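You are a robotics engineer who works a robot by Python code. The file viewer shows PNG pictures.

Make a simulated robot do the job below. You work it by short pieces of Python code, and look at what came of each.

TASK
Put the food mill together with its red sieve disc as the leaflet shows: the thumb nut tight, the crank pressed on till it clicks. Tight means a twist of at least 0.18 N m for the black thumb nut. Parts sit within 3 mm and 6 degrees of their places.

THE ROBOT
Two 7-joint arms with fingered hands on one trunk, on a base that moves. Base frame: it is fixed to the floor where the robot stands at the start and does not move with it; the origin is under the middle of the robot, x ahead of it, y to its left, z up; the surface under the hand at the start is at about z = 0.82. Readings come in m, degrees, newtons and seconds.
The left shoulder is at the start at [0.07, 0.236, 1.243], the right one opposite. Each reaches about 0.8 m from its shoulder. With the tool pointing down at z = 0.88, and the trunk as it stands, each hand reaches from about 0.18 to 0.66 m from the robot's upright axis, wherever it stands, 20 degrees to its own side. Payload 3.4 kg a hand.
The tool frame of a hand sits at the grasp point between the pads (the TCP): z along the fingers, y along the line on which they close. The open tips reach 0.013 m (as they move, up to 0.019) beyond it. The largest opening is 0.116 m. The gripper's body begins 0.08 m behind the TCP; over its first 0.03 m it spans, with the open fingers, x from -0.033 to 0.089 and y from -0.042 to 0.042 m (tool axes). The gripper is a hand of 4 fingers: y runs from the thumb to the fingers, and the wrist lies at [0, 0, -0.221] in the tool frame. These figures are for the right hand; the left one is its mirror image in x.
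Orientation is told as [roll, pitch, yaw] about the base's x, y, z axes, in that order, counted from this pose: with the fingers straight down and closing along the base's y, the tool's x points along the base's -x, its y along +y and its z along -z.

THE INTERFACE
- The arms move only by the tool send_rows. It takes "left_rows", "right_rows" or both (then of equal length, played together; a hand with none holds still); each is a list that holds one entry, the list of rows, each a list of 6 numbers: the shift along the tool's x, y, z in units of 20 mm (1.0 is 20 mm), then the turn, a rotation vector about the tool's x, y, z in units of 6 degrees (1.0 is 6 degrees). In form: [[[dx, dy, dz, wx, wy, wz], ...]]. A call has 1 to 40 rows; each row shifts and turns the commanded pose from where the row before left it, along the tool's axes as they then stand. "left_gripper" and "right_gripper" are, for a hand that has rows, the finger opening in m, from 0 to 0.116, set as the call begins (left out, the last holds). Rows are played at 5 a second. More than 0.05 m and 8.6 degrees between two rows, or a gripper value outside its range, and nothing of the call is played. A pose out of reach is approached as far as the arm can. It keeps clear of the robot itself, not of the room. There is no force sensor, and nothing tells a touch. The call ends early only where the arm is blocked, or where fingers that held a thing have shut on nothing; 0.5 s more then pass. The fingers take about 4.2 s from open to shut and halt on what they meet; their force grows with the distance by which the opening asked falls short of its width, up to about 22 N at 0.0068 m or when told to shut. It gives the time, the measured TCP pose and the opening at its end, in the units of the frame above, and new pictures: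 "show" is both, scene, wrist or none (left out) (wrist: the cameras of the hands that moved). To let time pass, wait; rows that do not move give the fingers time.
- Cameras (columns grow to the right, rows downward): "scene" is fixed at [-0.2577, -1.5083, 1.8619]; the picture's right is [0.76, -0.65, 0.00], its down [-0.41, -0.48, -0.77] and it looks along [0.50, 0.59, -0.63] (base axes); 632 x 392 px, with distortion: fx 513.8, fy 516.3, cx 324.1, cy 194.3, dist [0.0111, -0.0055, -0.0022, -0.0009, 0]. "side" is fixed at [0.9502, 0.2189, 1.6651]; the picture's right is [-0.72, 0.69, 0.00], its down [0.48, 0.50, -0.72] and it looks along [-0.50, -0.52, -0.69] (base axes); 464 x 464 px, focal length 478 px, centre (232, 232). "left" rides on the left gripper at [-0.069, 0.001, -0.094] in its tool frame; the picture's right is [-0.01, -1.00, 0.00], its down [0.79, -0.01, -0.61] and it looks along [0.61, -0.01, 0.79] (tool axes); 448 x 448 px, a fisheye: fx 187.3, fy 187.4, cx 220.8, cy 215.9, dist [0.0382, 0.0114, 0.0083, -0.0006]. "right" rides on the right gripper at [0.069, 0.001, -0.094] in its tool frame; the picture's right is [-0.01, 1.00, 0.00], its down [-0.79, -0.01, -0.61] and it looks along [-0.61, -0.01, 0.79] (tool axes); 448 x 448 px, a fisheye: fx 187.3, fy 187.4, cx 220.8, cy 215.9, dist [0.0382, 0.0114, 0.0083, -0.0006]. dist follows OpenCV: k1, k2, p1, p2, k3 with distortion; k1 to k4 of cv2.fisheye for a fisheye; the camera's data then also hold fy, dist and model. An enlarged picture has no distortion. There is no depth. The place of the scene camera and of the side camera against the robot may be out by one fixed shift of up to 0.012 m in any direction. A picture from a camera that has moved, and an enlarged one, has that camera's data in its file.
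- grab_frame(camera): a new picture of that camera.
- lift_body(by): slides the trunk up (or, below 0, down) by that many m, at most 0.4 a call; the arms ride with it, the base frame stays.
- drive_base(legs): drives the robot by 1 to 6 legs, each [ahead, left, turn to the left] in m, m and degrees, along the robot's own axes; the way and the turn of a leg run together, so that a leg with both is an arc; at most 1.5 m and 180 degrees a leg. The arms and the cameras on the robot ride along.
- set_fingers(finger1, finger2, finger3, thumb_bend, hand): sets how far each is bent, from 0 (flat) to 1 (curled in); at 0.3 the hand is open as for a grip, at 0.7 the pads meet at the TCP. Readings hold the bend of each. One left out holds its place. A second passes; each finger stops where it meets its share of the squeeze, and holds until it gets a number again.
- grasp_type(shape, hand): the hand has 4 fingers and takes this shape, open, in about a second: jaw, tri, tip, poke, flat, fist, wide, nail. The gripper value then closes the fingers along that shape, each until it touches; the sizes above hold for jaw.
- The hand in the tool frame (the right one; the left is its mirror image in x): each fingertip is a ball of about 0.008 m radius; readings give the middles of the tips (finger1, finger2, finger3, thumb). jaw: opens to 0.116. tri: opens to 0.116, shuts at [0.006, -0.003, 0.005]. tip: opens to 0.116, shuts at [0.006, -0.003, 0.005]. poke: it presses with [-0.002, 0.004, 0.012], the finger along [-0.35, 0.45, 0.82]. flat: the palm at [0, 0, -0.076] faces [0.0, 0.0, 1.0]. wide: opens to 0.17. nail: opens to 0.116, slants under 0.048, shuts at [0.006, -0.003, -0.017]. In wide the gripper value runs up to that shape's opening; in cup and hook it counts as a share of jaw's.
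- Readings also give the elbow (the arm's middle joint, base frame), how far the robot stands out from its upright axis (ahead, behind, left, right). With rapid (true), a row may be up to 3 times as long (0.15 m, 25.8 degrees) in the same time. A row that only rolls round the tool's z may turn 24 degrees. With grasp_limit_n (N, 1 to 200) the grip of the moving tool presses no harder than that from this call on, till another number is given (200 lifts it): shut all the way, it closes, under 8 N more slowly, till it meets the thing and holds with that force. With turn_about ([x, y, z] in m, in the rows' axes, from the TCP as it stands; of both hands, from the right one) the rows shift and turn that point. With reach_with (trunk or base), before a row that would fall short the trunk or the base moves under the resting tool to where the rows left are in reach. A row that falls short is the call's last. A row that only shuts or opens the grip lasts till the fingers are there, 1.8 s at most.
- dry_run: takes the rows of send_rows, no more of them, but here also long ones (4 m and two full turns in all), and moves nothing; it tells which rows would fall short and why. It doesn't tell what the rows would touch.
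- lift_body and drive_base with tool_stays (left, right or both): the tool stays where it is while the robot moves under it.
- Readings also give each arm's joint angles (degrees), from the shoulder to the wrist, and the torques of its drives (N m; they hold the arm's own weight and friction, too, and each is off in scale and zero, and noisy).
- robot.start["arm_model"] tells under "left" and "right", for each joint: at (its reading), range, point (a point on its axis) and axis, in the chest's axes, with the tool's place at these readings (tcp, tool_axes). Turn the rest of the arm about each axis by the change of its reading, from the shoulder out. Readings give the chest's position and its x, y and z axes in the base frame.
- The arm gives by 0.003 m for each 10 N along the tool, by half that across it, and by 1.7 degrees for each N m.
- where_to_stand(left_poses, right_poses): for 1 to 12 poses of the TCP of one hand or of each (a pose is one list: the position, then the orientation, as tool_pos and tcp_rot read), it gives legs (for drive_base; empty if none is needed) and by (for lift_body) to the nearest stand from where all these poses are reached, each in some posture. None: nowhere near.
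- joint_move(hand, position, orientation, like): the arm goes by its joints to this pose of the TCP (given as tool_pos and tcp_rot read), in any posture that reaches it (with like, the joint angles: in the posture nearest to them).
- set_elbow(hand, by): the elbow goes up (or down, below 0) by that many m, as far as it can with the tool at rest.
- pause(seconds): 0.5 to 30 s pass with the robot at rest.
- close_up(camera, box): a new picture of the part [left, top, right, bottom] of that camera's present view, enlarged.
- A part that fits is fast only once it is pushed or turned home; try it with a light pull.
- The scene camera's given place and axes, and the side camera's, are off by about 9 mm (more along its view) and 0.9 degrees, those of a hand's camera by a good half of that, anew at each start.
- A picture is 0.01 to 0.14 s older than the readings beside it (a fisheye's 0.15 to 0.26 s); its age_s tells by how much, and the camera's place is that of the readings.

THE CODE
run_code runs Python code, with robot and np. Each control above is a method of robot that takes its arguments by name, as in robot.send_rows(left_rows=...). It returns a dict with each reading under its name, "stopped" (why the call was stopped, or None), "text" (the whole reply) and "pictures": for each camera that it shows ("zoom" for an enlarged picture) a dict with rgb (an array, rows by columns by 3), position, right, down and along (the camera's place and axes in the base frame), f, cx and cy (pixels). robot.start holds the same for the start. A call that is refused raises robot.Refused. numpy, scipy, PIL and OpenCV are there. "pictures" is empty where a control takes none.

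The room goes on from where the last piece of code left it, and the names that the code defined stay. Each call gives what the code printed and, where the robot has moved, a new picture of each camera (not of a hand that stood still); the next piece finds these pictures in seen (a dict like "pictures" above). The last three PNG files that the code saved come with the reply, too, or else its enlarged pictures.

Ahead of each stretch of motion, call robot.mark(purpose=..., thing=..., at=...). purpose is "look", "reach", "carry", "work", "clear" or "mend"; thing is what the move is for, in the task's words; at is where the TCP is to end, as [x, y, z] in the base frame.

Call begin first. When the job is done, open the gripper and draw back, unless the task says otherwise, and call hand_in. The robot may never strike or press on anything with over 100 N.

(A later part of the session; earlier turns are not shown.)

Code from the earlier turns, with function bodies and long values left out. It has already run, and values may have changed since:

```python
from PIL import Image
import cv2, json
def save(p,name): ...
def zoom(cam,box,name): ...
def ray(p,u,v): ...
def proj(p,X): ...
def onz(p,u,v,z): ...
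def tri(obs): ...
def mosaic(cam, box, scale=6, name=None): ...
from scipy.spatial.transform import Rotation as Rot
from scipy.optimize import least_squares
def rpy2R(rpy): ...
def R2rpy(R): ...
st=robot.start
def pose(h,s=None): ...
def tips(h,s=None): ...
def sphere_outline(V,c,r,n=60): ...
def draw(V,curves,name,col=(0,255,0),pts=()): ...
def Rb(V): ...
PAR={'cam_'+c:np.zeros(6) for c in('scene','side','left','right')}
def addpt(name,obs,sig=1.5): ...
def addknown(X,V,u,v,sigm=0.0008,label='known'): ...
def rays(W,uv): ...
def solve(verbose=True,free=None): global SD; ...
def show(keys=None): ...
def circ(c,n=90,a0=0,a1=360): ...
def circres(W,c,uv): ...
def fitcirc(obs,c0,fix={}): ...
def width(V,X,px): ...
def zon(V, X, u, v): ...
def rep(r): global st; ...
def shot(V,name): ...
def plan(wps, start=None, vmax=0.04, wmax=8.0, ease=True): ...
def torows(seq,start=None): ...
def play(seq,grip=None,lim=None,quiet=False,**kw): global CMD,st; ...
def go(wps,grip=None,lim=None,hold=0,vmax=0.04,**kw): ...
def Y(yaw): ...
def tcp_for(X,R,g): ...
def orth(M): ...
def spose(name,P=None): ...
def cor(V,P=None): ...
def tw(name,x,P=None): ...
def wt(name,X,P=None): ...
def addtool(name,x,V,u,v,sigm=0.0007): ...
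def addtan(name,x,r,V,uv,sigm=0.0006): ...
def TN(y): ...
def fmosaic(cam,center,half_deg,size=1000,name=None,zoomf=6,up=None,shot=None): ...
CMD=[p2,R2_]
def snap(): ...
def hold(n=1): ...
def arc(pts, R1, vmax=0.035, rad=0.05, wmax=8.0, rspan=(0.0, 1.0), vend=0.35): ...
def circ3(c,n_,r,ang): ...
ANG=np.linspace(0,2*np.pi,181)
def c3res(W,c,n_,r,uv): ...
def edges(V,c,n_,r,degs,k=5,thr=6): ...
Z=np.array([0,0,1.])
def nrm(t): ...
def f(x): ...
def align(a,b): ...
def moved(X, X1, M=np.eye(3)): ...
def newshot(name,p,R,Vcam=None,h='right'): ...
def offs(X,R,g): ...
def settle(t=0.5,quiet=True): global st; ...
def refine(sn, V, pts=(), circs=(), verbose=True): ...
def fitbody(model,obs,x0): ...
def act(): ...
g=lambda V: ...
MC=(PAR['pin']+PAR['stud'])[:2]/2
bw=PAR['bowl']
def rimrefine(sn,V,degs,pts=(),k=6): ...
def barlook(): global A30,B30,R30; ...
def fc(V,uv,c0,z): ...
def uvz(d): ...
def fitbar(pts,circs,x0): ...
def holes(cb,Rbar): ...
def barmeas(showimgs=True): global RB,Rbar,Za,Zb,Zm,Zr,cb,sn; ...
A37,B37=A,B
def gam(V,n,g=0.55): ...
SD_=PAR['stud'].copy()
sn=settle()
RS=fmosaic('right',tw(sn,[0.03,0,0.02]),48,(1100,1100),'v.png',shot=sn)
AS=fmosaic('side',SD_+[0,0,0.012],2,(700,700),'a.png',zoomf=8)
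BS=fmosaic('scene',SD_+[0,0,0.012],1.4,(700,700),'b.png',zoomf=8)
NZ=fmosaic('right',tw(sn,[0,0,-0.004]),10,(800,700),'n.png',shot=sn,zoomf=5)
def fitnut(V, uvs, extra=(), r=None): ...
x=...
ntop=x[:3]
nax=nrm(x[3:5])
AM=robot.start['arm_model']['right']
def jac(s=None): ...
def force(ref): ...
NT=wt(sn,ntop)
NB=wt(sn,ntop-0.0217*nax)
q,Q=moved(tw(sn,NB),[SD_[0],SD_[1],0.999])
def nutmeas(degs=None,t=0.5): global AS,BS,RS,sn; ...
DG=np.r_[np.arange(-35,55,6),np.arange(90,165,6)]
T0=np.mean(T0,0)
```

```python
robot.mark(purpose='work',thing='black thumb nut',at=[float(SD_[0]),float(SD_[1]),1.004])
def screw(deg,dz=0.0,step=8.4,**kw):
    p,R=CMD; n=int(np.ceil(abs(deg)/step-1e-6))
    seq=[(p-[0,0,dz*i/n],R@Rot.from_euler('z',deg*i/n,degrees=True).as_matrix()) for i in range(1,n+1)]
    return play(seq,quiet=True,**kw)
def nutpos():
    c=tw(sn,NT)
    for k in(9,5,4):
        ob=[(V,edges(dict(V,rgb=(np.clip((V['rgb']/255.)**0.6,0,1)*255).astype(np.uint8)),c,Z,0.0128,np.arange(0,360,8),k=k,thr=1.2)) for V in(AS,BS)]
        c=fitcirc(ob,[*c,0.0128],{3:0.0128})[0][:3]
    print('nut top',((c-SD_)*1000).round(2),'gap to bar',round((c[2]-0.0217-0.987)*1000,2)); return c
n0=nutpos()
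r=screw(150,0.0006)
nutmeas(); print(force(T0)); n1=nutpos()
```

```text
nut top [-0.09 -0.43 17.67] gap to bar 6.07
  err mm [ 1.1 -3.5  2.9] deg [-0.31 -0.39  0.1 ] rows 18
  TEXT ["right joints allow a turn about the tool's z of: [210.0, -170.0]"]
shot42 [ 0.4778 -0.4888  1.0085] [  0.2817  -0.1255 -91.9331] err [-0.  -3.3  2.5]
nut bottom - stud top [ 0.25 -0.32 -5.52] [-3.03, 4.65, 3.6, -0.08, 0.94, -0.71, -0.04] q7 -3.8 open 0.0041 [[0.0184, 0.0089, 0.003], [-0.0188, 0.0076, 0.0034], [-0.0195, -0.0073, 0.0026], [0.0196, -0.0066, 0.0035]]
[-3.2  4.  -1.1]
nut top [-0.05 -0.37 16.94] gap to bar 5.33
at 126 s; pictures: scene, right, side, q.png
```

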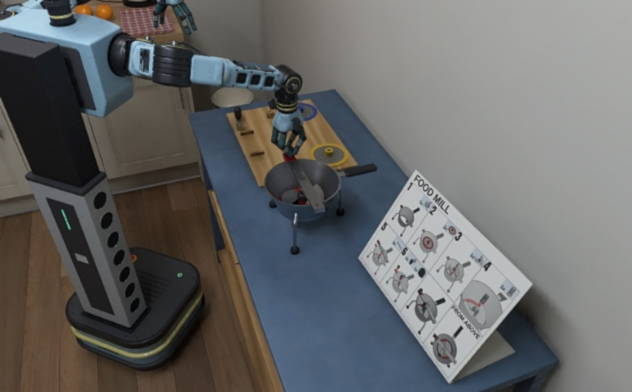

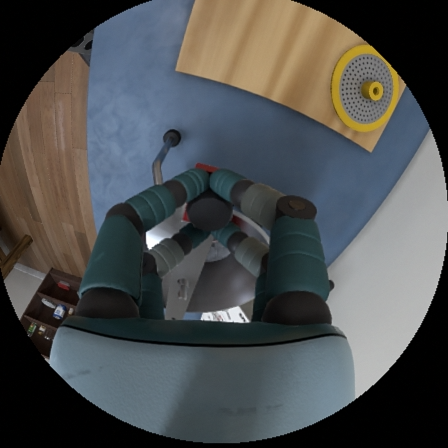

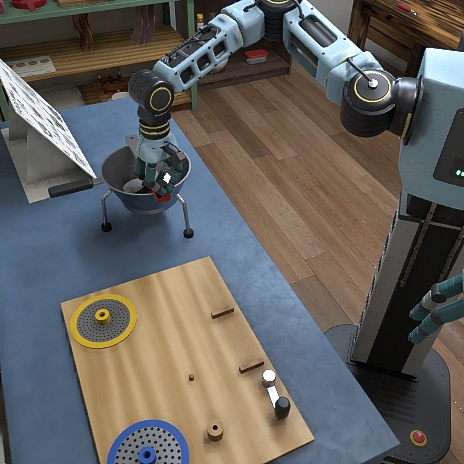

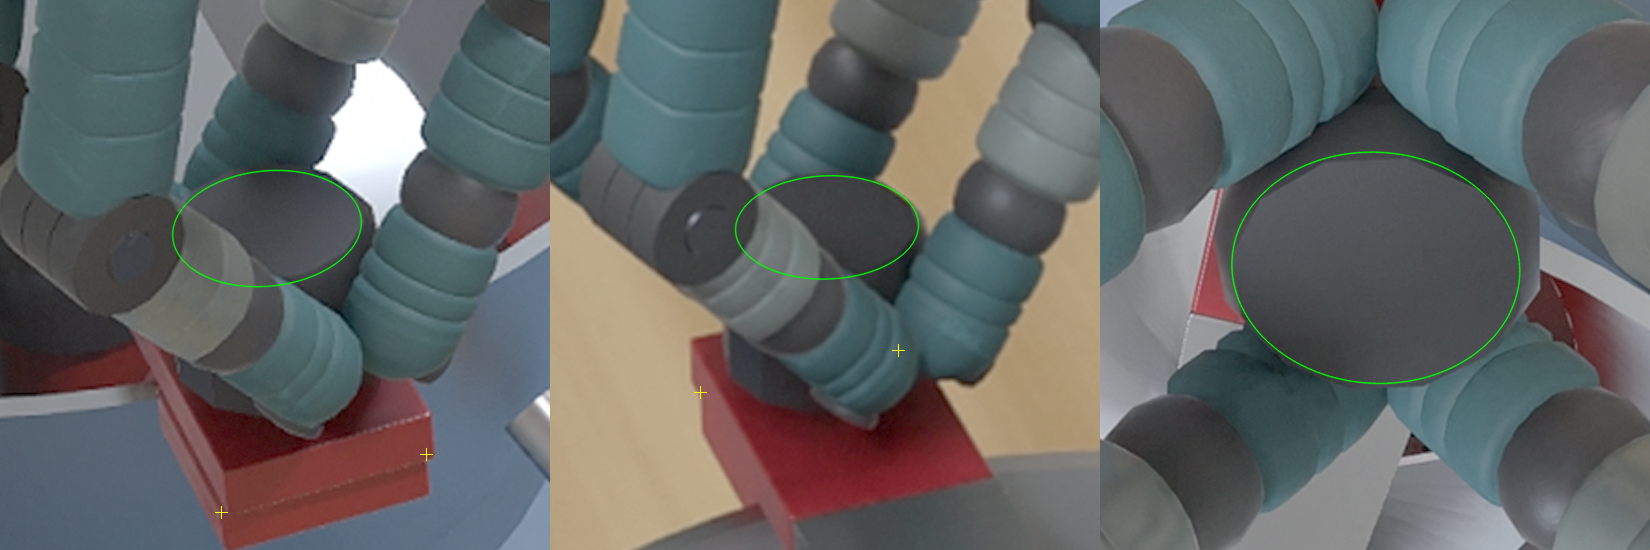

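```python
def screw(deg,dz=0.0,step=8.4,dxy=(0,0),**kw):
    p,R=CMD; n=int(np.ceil(abs(deg)/step-1e-6))
    seq=[(p+np.r_[np.array(dxy)*min(1,i/min(3,n)),-dz*i/n],R@Rot.from_euler('z',deg*i/n,degrees=True).as_matrix()) for i in range(1,n+1)]
    return play(seq,quiet=True,**kw)
r=screw(164,0.0008,dxy=(0.0006,-0.0008))
nutmeas(); print(force(T0)); n2=nutpos()
```

```text
err mm [ 0.7 -2.2  3.5] deg [ 0.1   0.02 -0.2 ] rows 20
  TEXT ["right joints allow a turn about the tool's z of: [40.0, -330.0]"]
shot43 [ 0.4784 -0.4885  1.0084] [  0.0961  -0.0868 103.8293] err [-0.  -2.3  3.2]
nut bottom - stud top [ 1.42 -0.06 -5.6 ] [-0.99, 8.83, 5.1, -4.18, 0.04, 0.99, -0.06] q7 152.8 open 0.0028 [[0.0186, 0.0092, 0.0037], [-0.0188, 0.0076, 0.0034], [-0.0195, -0.0073, 0.0026], [0.0196, -0.0066, 0.0035]]
[ 3.  -2.9  6. ]
nut top [-0.03 -0.34 15.98] gap to bar 4.38
at 131 s; pictures: scene, right, side, q.png
```

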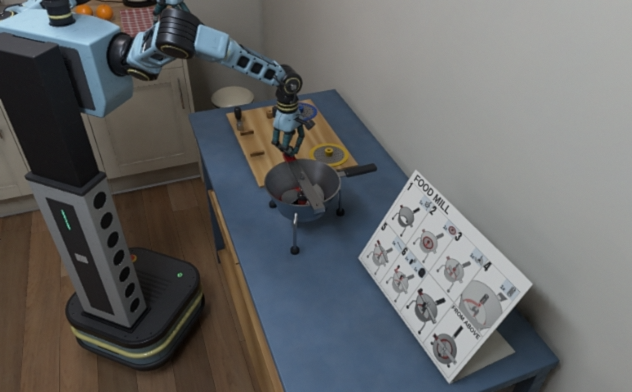

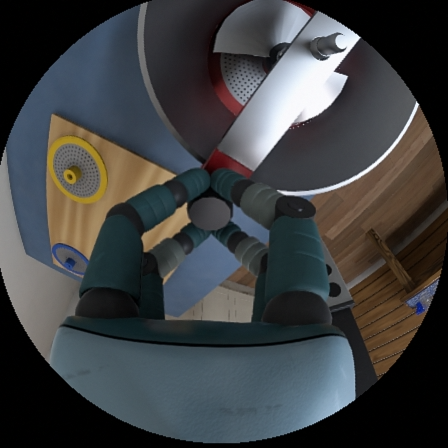

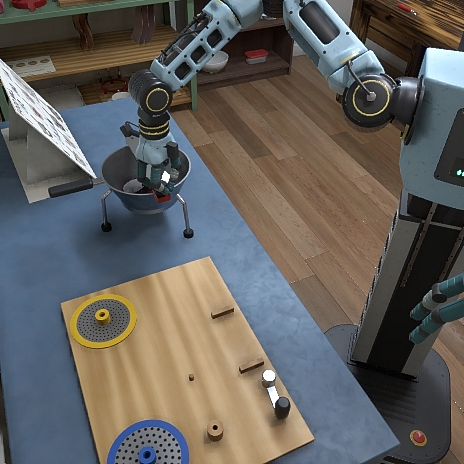

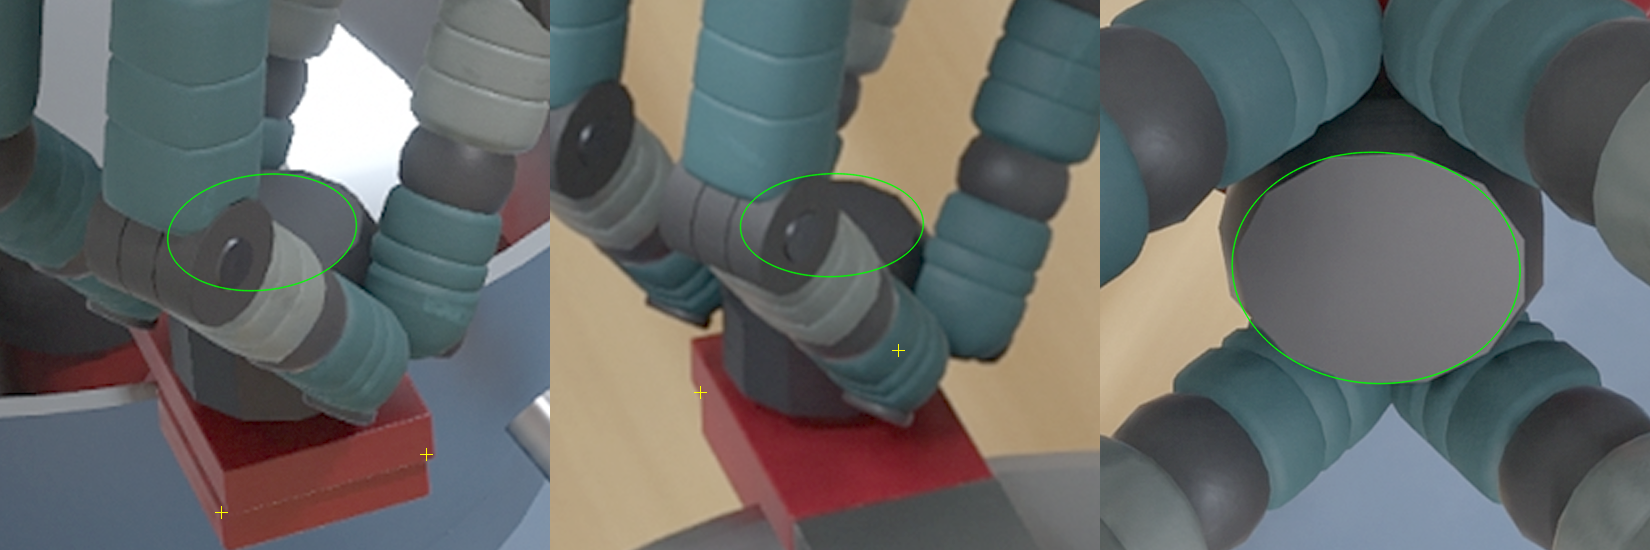

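```python
print(st['right_joint angles'],st['right_elbow'])
def roll(deg,step=22.0,**kw):
    p,R=CMD; n=int(np.ceil(abs(deg)/step-1e-6))+1
    w=np.r_[0.5,np.ones(n-2),0.5] if n>2 else np.ones(n); w=np.cumsum(w)/w.sum()
    return play([(p,R@Rot.from_euler('z',deg*s,degrees=True).as_matrix()) for s in w],quiet=True,**kw)
_torows=torows
def torows(seq,start=None): return [[0.0 if abs(x)<1e-7 else x for x in row] for row in _torows(seq,start)]
r=play(hold(1),grip=0.024,quiet=True); print(st['right_joint torques'])
r=roll(-314)
print(st['right_joint angles'],st['right_elbow'])
nutmeas(DG); n3=nutpos(); print(wt(sn,n3))
```

```text
[37.9, 137.5, -82.1, 103.5, 124.2, -55.4, 152.8] [0.2298, -0.4048, 1.3887]
  err mm [ 0.2 -2.   3.8] deg [-0.02  0.1   0.1 ] rows 1
  TEXT ["right joints allow a turn about the tool's z of: [40.0, -330.0]"]
[-2.06, 8.64, 3.67, -3.5, 0.01, -0.02, -0.11]
  err mm [ 0.  -2.3  3.7] deg [ 0.05  0.08 -0.1 ] rows 16
  TEXT ["right joints allow a turn about the tool's z of: [360.0, -20.0]"]
[72.6, 135.5, -88.4, 103.6, 99.7, -76.8, -151.8] [0.1838, -0.4385, 1.2931]
shot44 [ 0.4779 -0.4889  1.0081] [ 0.0777  0.0424 57.6707] err [-0.5 -2.7  2.9]
nut bottom - stud top [ 1.57 -0.37 -5.83] [-3.23, 3.45, 5.4, -1.49, 0.02, -0.01, -0.03] q7 -151.7 open 0.025 [[0.0184, 0.0202, 0.0038], [-0.0187, 0.0199, 0.0052], [-0.0189, -0.0201, 0.0039], [0.018, -0.0199, 0.0046]]
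nut top [-0.08 -0.46 16.1 ] gap to bar 4.5
[ 0.001  0.001 -0.005]
at 137 s; pictures: scene, right, side, q.png
```

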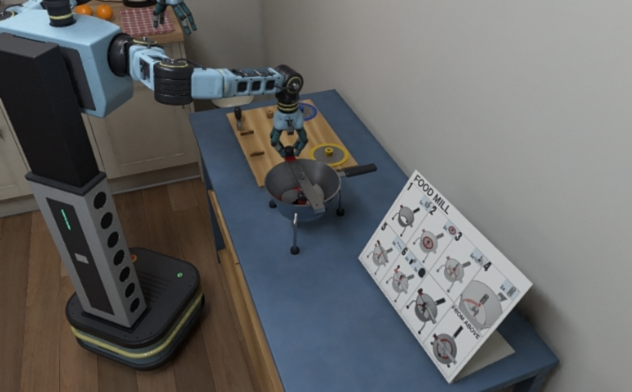

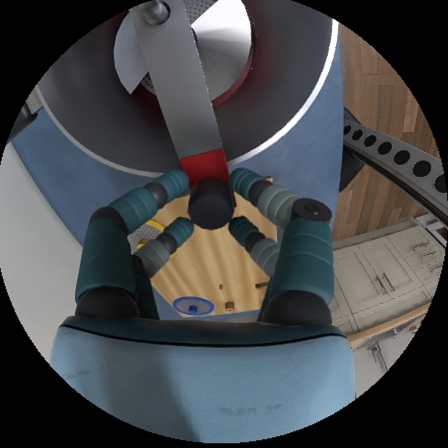

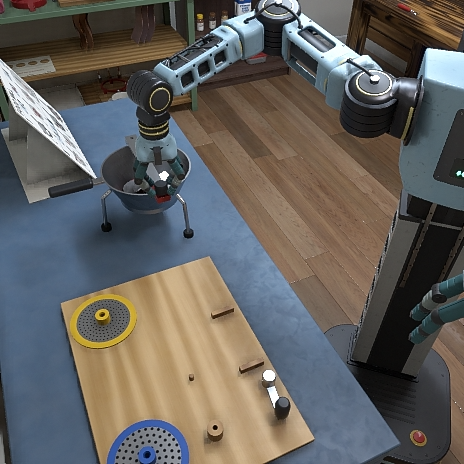

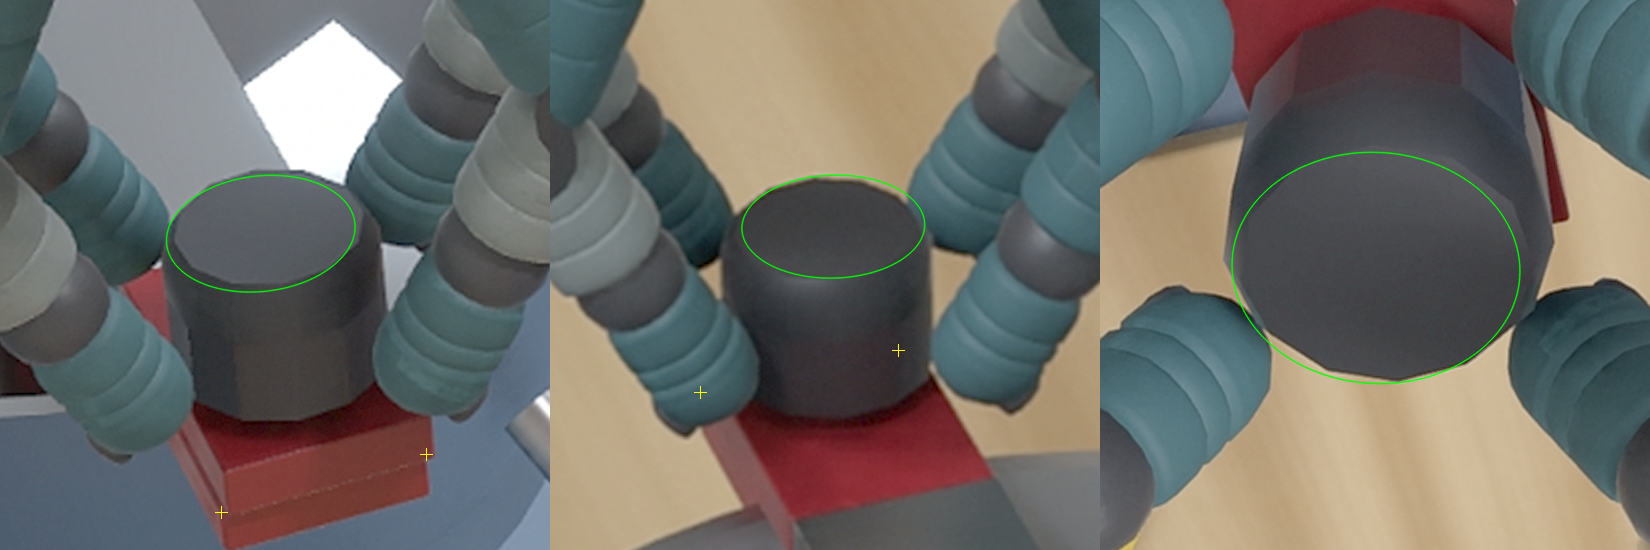

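```python
r=screw(13,0.0,dxy=(-0.0013,0.0))
r=play(hold(2),grip=0.0,lim=8,quiet=True); print(st['right_joint torques'],st['right_opening'],st['right_fingertips'])
r=screw(300,0.0016)
nutmeas(); n4=nutpos()
```

```text
err mm [ 0.4 -2.3  2.6] deg [0.07 0.07 0.1 ] rows 2
  TEXT ["right joints allow a turn about the tool's z of: [340.0, -30.0]"]
  err mm [ 1.8 -2.1  1.1] deg [0.28 0.14 0.1 ] rows 2
  TEXT ["right joints allow a turn about the tool's z of: [340.0, -30.0]"]
[-3.32, 5.09, 7.0, -1.72, -0.08, -0.26, -0.05] 0.006 [[0.0188, 0.0095, 0.0034], [-0.0194, 0.007, 0.0043], [-0.0195, -0.0092, 0.004], [0.0186, -0.0092, 0.0039]]
  err mm [-1.7 -1.   3.5] deg [ 0.12 -0.07  0.2 ] rows 36
  TEXT ["right joints allow a turn about the tool's z of: [40.0, -330.0]"]
shot45 [ 0.4761 -0.4879  1.0069] [ -0.1106  -0.127  105.1514] err [-1.  -1.6  3.3]
nut bottom - stud top [-0.85  0.6  -7.1 ] [-1.04, 10.52, 5.11, -4.74, -0.06, 0.27, -0.07] q7 151.4 open 0.0059 [[0.0188, 0.0095, 0.0034], [-0.0192, 0.0076, 0.0044], [-0.0191, -0.0083, 0.003], [0.0186, -0.0092, 0.0039]]
nut top [-1.13 -0.61 14.75] gap to bar 3.14
at 148 s; pictures: scene, right, side, q.png
```

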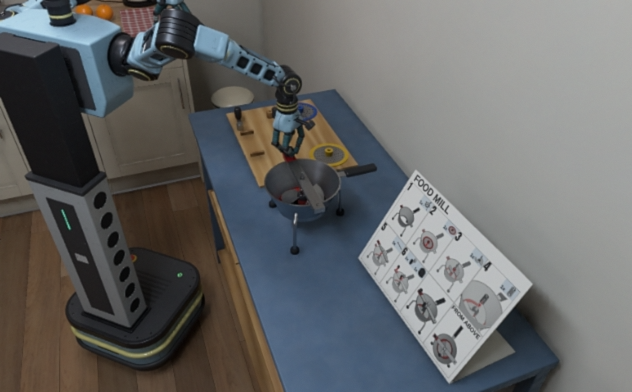

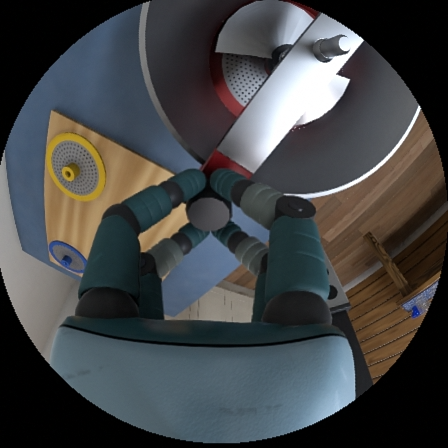

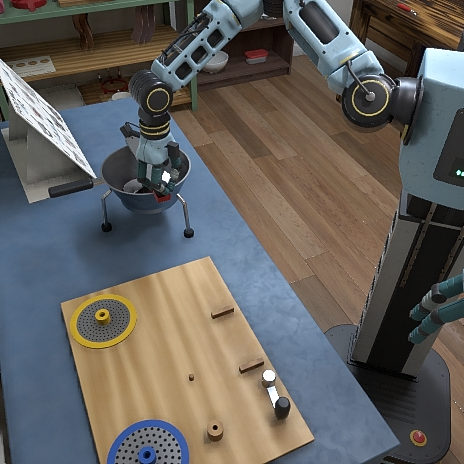

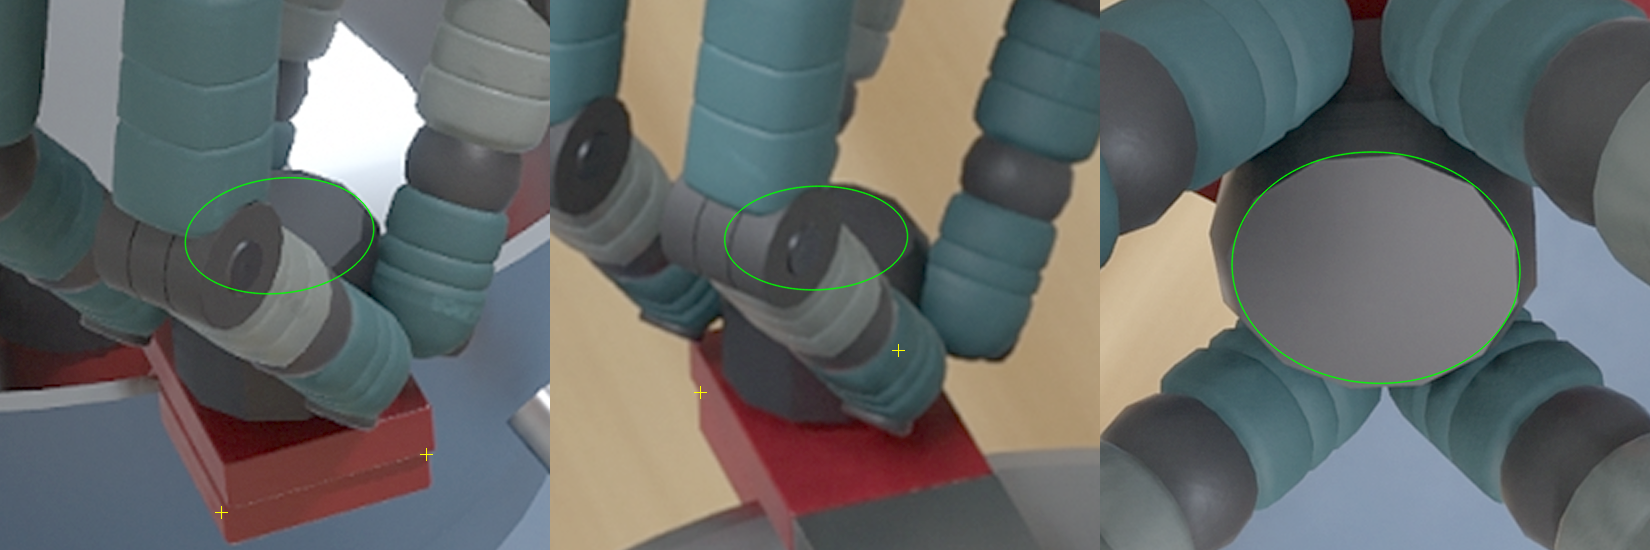

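```python
p,R=CMD
r=go([(p-[0,0,0.0018],R)],quiet=True)
r=play(hold(1),grip=0.024,quiet=True); print(st['right_joint torques'])
r=roll(-300)
nutmeas(DG); n5=nutpos(); print(wt(sn,n5))
def millshift():
    A=fmosaic('side',[*MC,0.975],5,(900,900)); B=fmosaic('scene',[*MC,0.975],4,(900,900))
    out=[]
    for V0,V1,sl in((A37,A,(slice(90,170),slice(220,360))),(A37,A,(slice(740,840),slice(540,730))),(B37,B,(slice(700,860),slice(570,750))),(B37,B,(slice(160,230),slice(220,400)))):
        a,b=g(V0)[sl],g(V1)[sl]; out.append(np.round(cv2.phaseCorrelate(a,b,cv2.createHanningWindow(a.shape[::-1],cv2.CV_32F))[0],1))
    print('mill shift px',out); return A,B
A,B=millshift()
```

```text
err mm [-1.1 -2.1  4.5] deg [ 0.15 -0.17  0.2 ] rows 1
  TEXT ["right joints allow a turn about the tool's z of: [40.0, -330.0]"]
  err mm [-1.6 -2.3  4. ] deg [ 0.05 -0.19  0.2 ] rows 1
  TEXT ["right joints allow a turn about the tool's z of: [40.0, -330.0]"]
[-1.25, 8.64, 3.57, -3.53, 0.03, 0.09, -0.11]
  err mm [-0.8 -1.5  4.6] deg [ 0.14 -0.14  0.1 ] rows 15
  TEXT ["right joints allow a turn about the tool's z of: [340.0, -30.0]"]
shot46 [ 0.4758 -0.4883  1.0067] [-0.0149 -0.1877 45.0491] err [-1.3 -2.   4.9]
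nut bottom - stud top [-0.4   0.08 -7.27] [-3.36, 3.57, 5.46, -1.32, -0.01, 0.04, -0.05] q7 -139.2 open 0.0245 [[0.0189, 0.0203, 0.0034], [-0.0196, 0.0204, 0.005], [-0.019, -0.0201, 0.005], [0.018, -0.0206, 0.0054]]
nut top [-0.71  0.21 14.66] gap to bar 3.06
[ 0.0001 -0.     -0.005 ]
mill shift px [array([0.1, 1.3]), array([-42.4,  14.8]), array([-0.5, -2. ]), array([-3.7,  0.3])]
at 155 s; pictures: scene, right, side, q.png
```

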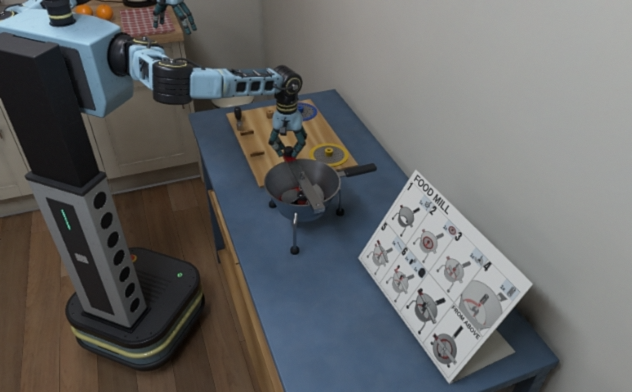

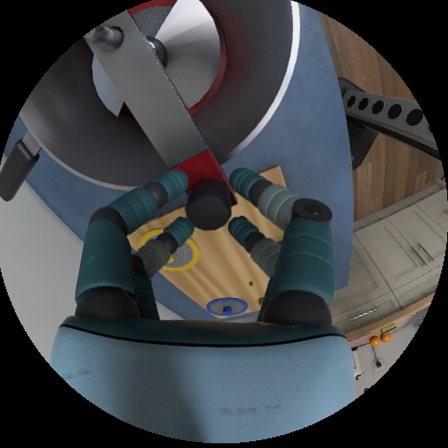

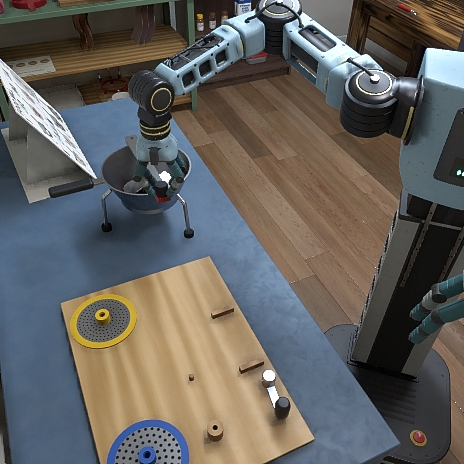

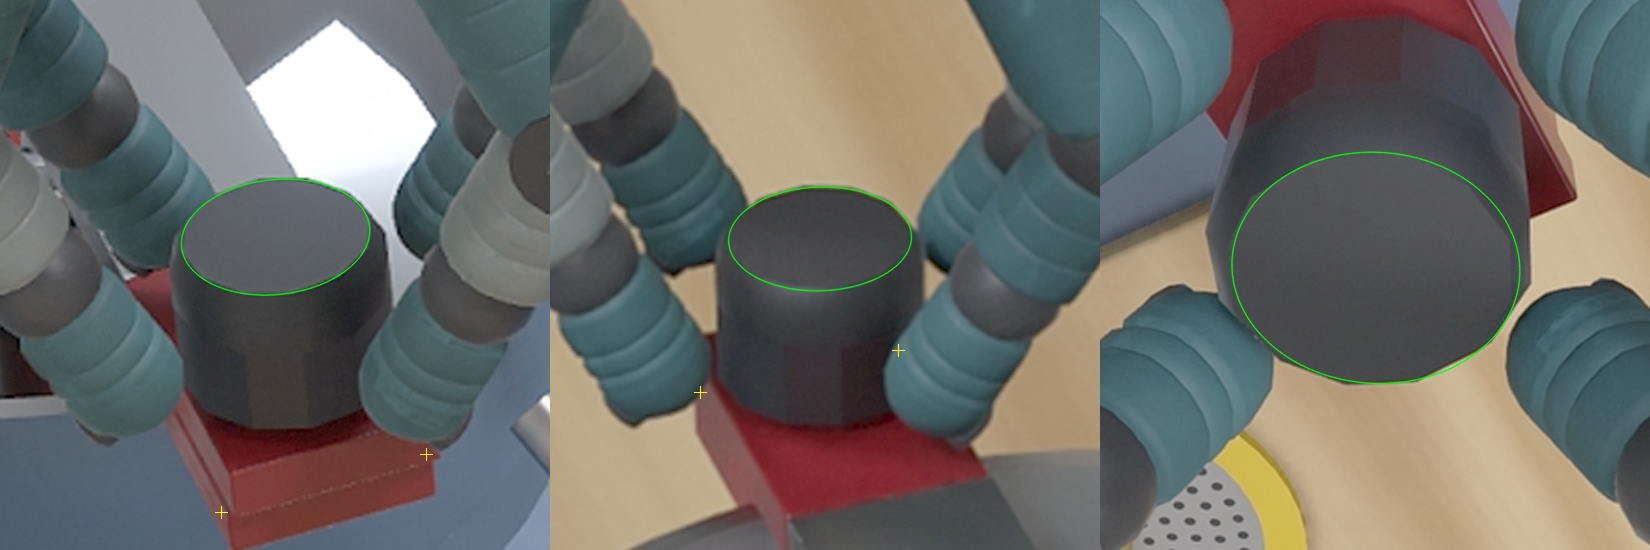

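```python
r=play(hold(2),grip=0.0,lim=8,quiet=True); print(st['right_joint torques'],st['right_opening'])
p,R=CMD
seq=[(p-[0,0,0.001*min(1,i/2)+0.0018*i/36],R@Rot.from_euler('z',300*i/36,degrees=True).as_matrix()) for i in range(1,37)]
r=play(seq,quiet=True)
nutmeas(); n6=nutpos()
```

```text
err mm [ 1.  -2.8  4.1] deg [ 0.07 -0.21  0.1 ] rows 2
  TEXT ["right joints allow a turn about the tool's z of: [340.0, -30.0]"]
[-3.14, 4.41, 5.54, -0.77, 0.26, -0.42, -0.04] 0.0014
  err mm [-1.1 -1.7  4.8] deg [ 0.12 -0.07  0.2 ] rows 36
  TEXT ["right joints allow a turn about the tool's z of: [40.0, -330.0]"]
shot47 [ 0.4759 -0.4879  1.0037] [ -0.0976  -0.2275 105.1602] err [-1.2 -1.6  4.7]
nut bottom - stud top [ -1.06   0.65 -10.29] [-1.78, 9.86, 3.81, -4.32, -0.36, 0.14, -0.05] q7 151.5 open 0.0011 [[0.0192, 0.0084, 0.0044], [-0.0193, 0.0078, 0.0043], [-0.0193, -0.0078, 0.0042], [0.0186, -0.0072, 0.0055]]
nut top [-1.81  0.45 11.6 ] gap to bar -0.01
at 165 s; pictures: scene, right, side, q.png
```

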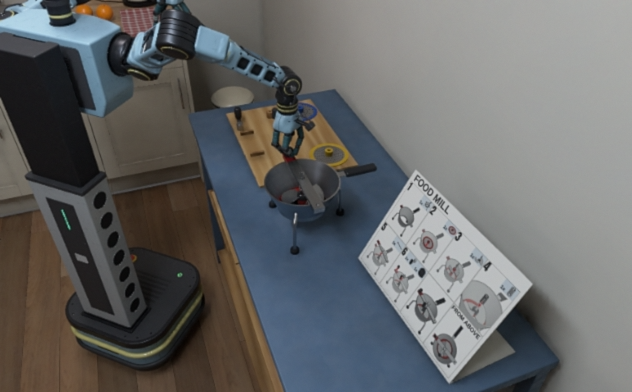

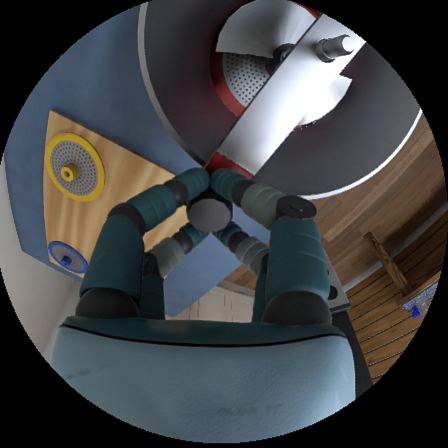

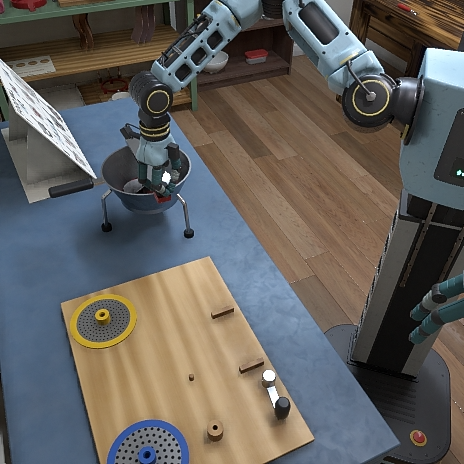

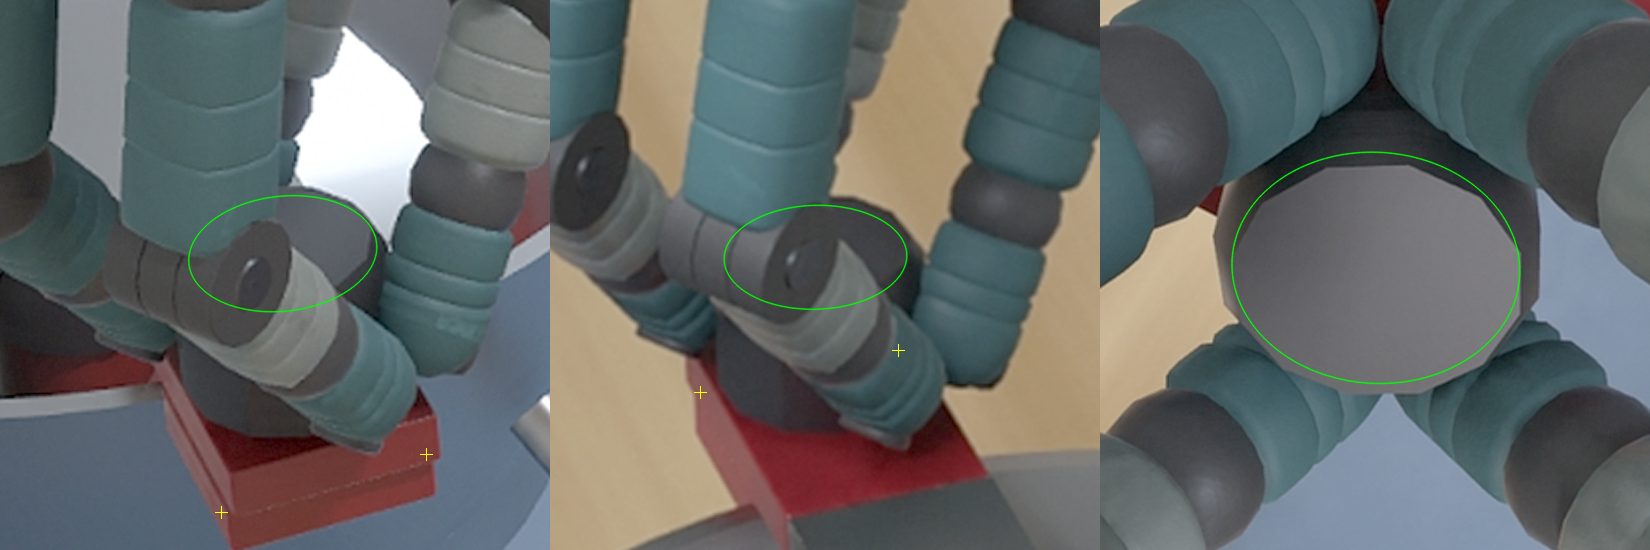

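```python
r=play(hold(1),grip=0.024,quiet=True); print(st['right_joint torques'])
r=roll(-300)
nutmeas(DG); n7=nutpos(); print(wt(sn,n7))
```

```text
err mm [-1.2 -1.9  5.3] deg [ 0.12 -0.07  0.2 ] rows 1
  TEXT ["right joints allow a turn about the tool's z of: [40.0, -330.0]"]
[-1.69, 8.84, 3.68, -3.38, 0.02, 0.0, -0.09]
  err mm [-0.9 -1.5  4.5] deg [ 0.35 -0.21  0.2 ] rows 15
  TEXT ["right joints allow a turn about the tool's z of: [340.0, -30.0]"]
shot48 [ 0.4767 -0.4881  1.0038] [ 0.0649 -0.3249 45.1465] err [-0.4 -1.9  4.8]
nut bottom - stud top [  0.14  -0.31 -10.19] [-3.27, 3.46, 5.38, -1.24, 0.01, -0.01, -0.04] q7 -139.3 open 0.0232 [[0.0191, 0.0199, 0.005], [-0.0188, 0.0205, 0.0038], [-0.0191, -0.0207, 0.0051], [0.0189, -0.02, 0.0042]]
nut top [-0.75  0.17 13.18] gap to bar 1.57
[ 0.0002  0.0006 -0.0065]
at 170 s; pictures: scene, right, side, q.png
```

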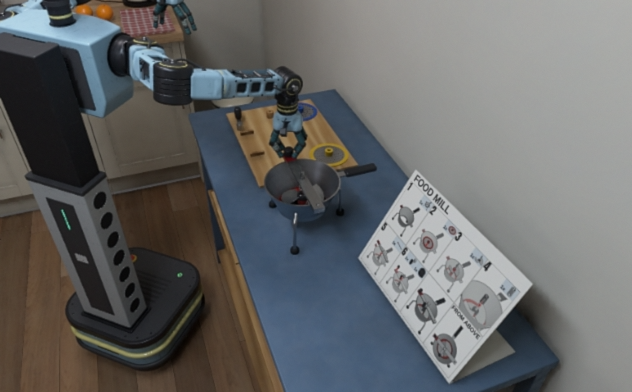

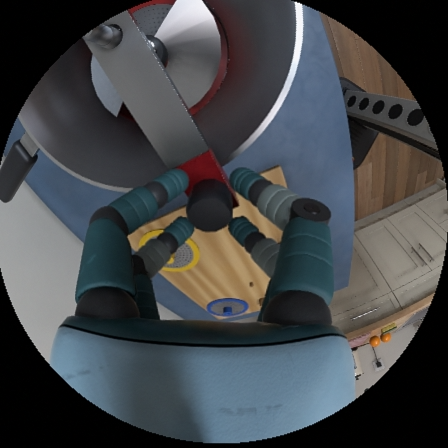

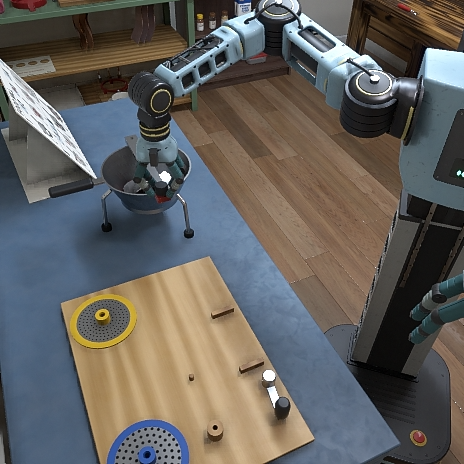

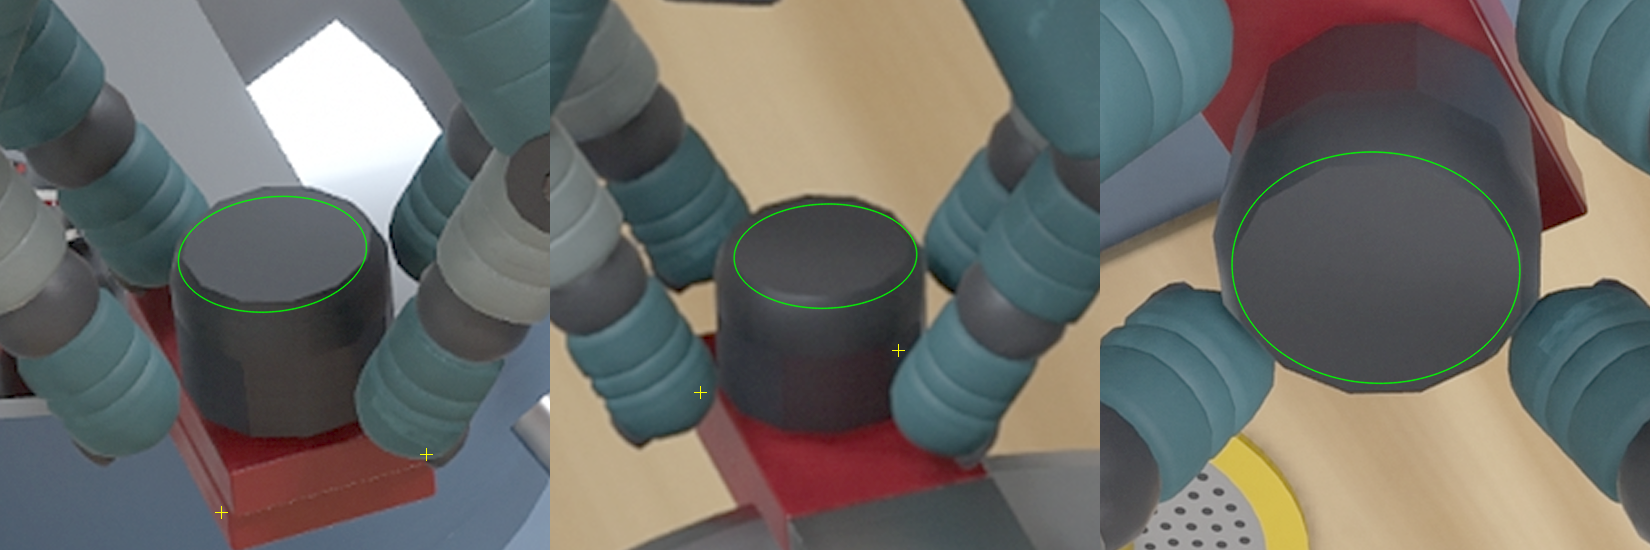

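```python
p,R=CMD
r=go([(p+[-0.0002,0.0001,0.001],R)],quiet=True)
r=play(hold(2),grip=0.0,lim=8,quiet=True); print(st['right_joint torques'],st['right_opening'])
r=screw(168,0.0014); print(st['right_joint torques'])
tot=168
while tot<300 and st['right_joint torques'][6]<0.04:
    r=screw(16.5,0.00009); tot+=16.5; print(tot,st['right_joint torques'],st['right_opening'])
nutmeas(); n8=nutpos(); A,B=millshift()
```

```text
err mm [-0.1 -2.1  4.7] deg [ 0.21 -0.07  0.1 ] rows 1
  TEXT ["right joints allow a turn about the tool's z of: [340.0, -30.0]"]
  err mm [-0.2 -1.7  4.2] deg [ 0.21 -0.07  0.1 ] rows 2
  TEXT ["right joints allow a turn about the tool's z of: [340.0, -30.0]"]
[-2.91, 3.72, 6.22, -1.19, 0.2, 0.04, -0.09] 0.0018
  err mm [-0.5 -2.2  5.5] deg [0.19 0.11 0.4 ] rows 20
  TEXT ["right joints allow a turn about the tool's z of: [180.0, -200.0]"]
[-2.68, 6.86, 4.26, -2.03, 0.0, -0.27, -0.02]
  err mm [-0.1 -2.4  5.6] deg [-0.01 -0.14  0.3 ] rows 2
  TEXT ["right joints allow a turn about the tool's z of: [160.0, -210.0]"]
184.5 [-3.44, 7.83, 4.7, -2.85, -0.31, -0.12, 0.02] 0.0022
  err mm [ 0.  -2.7  5.3] deg [ 0.13 -0.05  0.4 ] rows 2
  TEXT ["right joints allow a turn about the tool's z of: [140.0, -230.0]"]
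201.0 [-3.24, 7.16, 4.64, -3.09, -0.18, -0.14, 0.06] 0.0014
shot49 [ 0.4766 -0.4881  1.0031] [  -0.0486    0.0526 -155.5257] err [-0.3 -1.9  4.7]
nut bottom - stud top [ -0.74   0.69 -10.85] [-2.73, 7.56, 4.57, -2.85, -0.13, -0.17, 0.02] q7 58.1 open 0.0014 [[0.0194, 0.0062, 0.0039], [-0.0191, 0.0086, 0.0035], [-0.0188, -0.0061, 0.0042], [0.0188, -0.0082, 0.0041]]
nut top [-0.67  0.26 12.36] gap to bar 0.75
mill shift px [array([0.6, 1. ]), array([ 3.5, -0. ]), array([-0.4, -1.9]), array([-3.3, -0.2])]
at 180 s; pictures: scene, right, side, q.png
```

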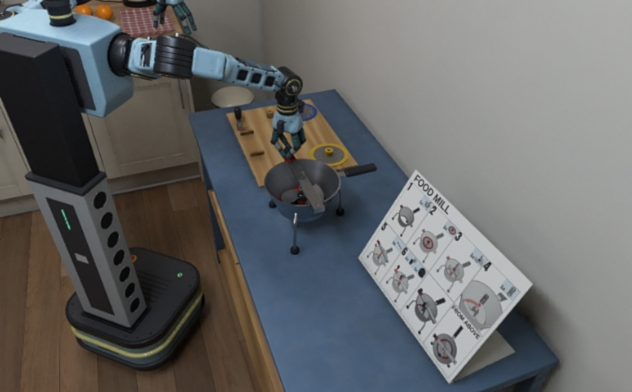

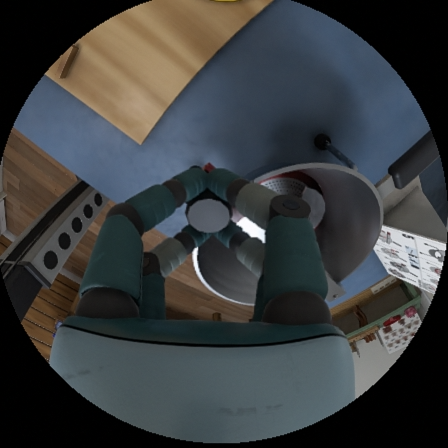

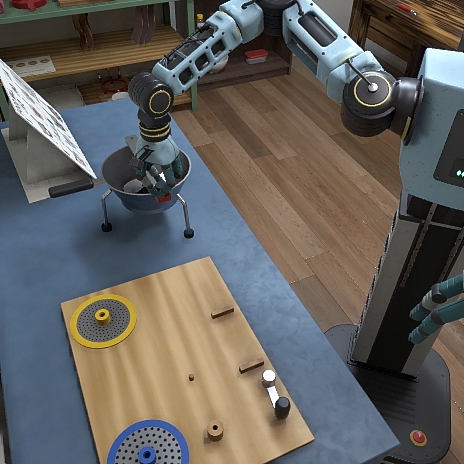

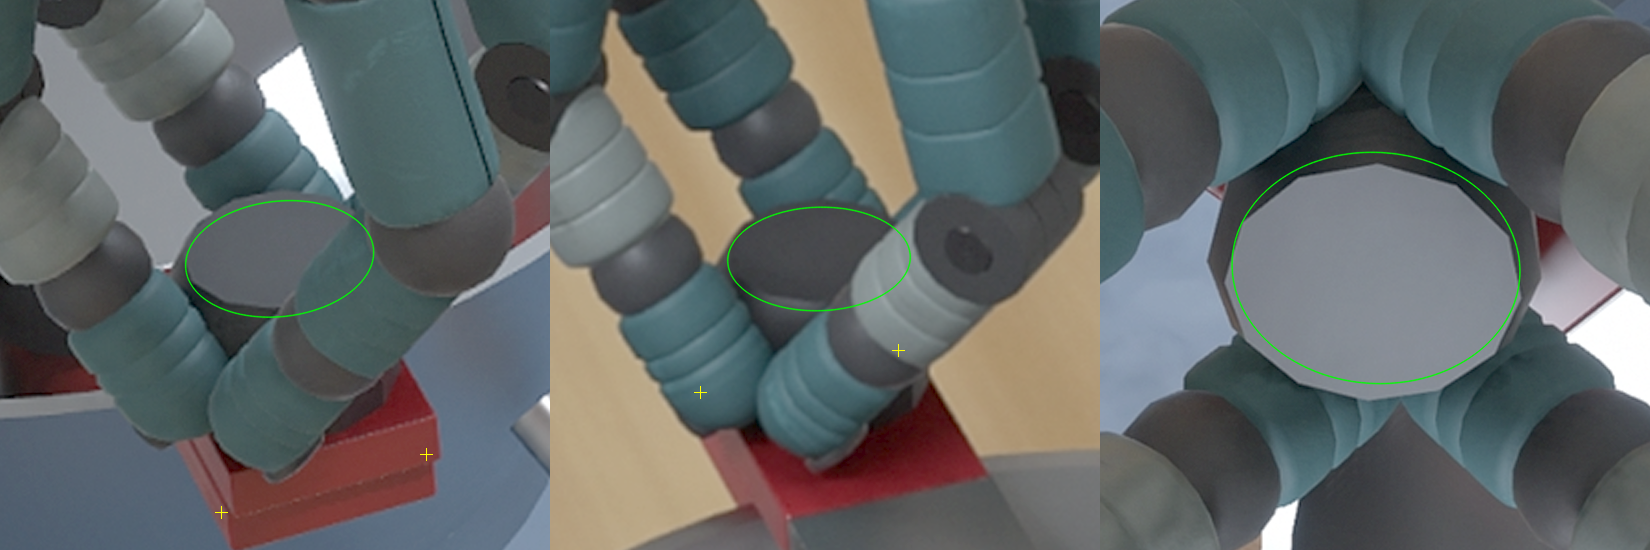

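```python
def nutang():
    V=fmosaic('right',tw(sn,[0,0,-0.0065]),12,(550,550),shot=sn,zoomf=4); W=cor(V)
    G=dict(V,rgb=(np.clip((V['rgb']/255.)**0.6,0,1)*255).astype(np.uint8))
    c=tw(sn,[0,0,-0.0065])
    for k in(14,8):
        uv=edges(G,c,Z,0.0128,np.arange(0,360,2),k=k,thr=1.0); c=fitcirc([(V,uv)],[*c,0.0128],{2:c[2]})[0][:3]
    X=np.array([onz(W,*q,c[2]) for q in uv])-c; a=np.arctan2(X[:,1],X[:,0]); rr=np.hypot(X[:,0],X[:,1]); d=np.clip(rr-np.median(rr),-.0004,.0004)
    z=(d*np.exp(12j*a)).mean(); ang=np.degrees(np.angle(z))/12
    yaw=R2rpy(spose(sn)[1])[2]
    print('nut corner angle (mod 30): world %.1f, in hand %.1f, strength %.2f'%(ang%30,(ang-yaw)%30,abs(z)*1e4)); return ang
nutang()
r=play(hold(2),grip=0.0,lim=200,quiet=True); print(st['right_joint torques'],st['right_opening'],st['right_fingertips'])
for i in range(3):
    r=screw(8.4,0.00004); tot+=8.4; t7=st['right_joint torques'][6]; sn=settle(); t7=(t7+st['right_joint torques'][6])/2
    print(tot,t7,st['right_joint torques'],st['right_fingertips']); nutang()
    if t7>0.25: break
nutmeas(); n9=nutpos(); A,B=millshift()
```

```text
nut corner angle (mod 30): world 19.7, in hand 25.2, strength 0.79
  err mm [ 0.  -3.8  4.3] deg [ 0.13 -0.05  0.4 ] rows 2
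  TEXT ["right joints allow a turn about the tool's z of: [140.0, -230.0]"]
[-2.16, 7.62, 4.83, -2.48, 0.18, -0.32, -0.08] 0.0007 [[0.0196, 0.0068, 0.0046], [-0.0192, 0.0056, 0.0032], [-0.0189, -0.0052, 0.0046], [0.0207, -0.0015, 0.0009]]
  err mm [-1.4 -2.3  4.2] deg [0.38 0.11 0.5 ] rows 1
  TEXT ["right joints allow a turn about the tool's z of: [130.0, -240.0]"]
shot50 [ 0.4752 -0.4879  1.003 ] [  -0.1908   -0.0248 -164.1705] err [-1.7 -1.7  4.6]
209.4 -0.024999999999999998 [-1.74, 8.33, 5.52, -3.68, -0.22, 0.24, -0.09] [[0.0188, 0.0059, 0.0041], [-0.019, 0.0035, 0.0019], [-0.0192, -0.0054, 0.0045], [0.0213, -0.0009, 0.0012]]
nut corner angle (mod 30): world 16.6, in hand 0.8, strength 0.70
  err mm [-1.  -3.2  4. ] deg [ 0.16 -0.48  0.4 ] rows 1
  TEXT ["right joints allow a turn about the tool's z of: [130.0, -250.0]"]
shot51 [ 0.4766 -0.4882  1.0029] [  -0.1313    0.4736 -172.4429] err [-0.3 -2.   4.5]
217.8 0.15000000000000002 [-2.57, 8.21, 5.21, -4.07, -0.45, 0.14, 0.14] [[0.0194, 0.0069, 0.0059], [-0.019, 0.0035, 0.0019], [-0.0192, -0.0025, 0.0046], [0.0213, -0.0026, 0.0011]]
nut corner angle (mod 30): world 9.5, in hand 2.0, strength 0.76
  err mm [-0.7 -3.4  4.2] deg [ 0.19 -0.6   1.  ] rows 1
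  TEXT ["right joints allow a turn about the tool's z of: [120.0, -260.0]"]
shot52 [ 0.4764 -0.4886  1.0029] [ -0.1265   0.2397 179.7337] err [-0.5 -2.4  4.6]
226.20000000000002 0.265 [-3.05, 7.98, 4.51, -3.67, 0.1, -0.13, 0.3] [[0.0184, 0.0061, 0.0047], [-0.0187, 0.0062, 0.0034], [-0.0196, -0.002, 0.0029], [0.0213, -0.0026, 0.0011]]
nut corner angle (mod 30): world 2.5, in hand 2.7, strength 0.73
shot53 [ 0.4769 -0.4889  1.0027] [ -0.1286   0.0978 179.5746] err [ 0.  -2.8  4.4]
nut bottom - stud top [ -0.24  -0.11 -11.25] [-2.69, 8.2, 3.72, -2.52, 0.27, -0.5, 0.3] q7 82.4 open 0.0 [[0.0184, 0.0061, 0.0047], [-0.0188, 0.0069, 0.0029], [-0.0196, -0.002, 0.0029], [0.0213, -0.0026, 0.0011]]
nut top [-0.33 -1.04 10.76] gap to bar -0.85
mill shift px [array([4.2, 0.9]), array([0.9, 2.2]), array([-4.5, -1.7]), array([-1.5, -1.6])]
at 185 s; pictures: scene, right, side, q.png
```

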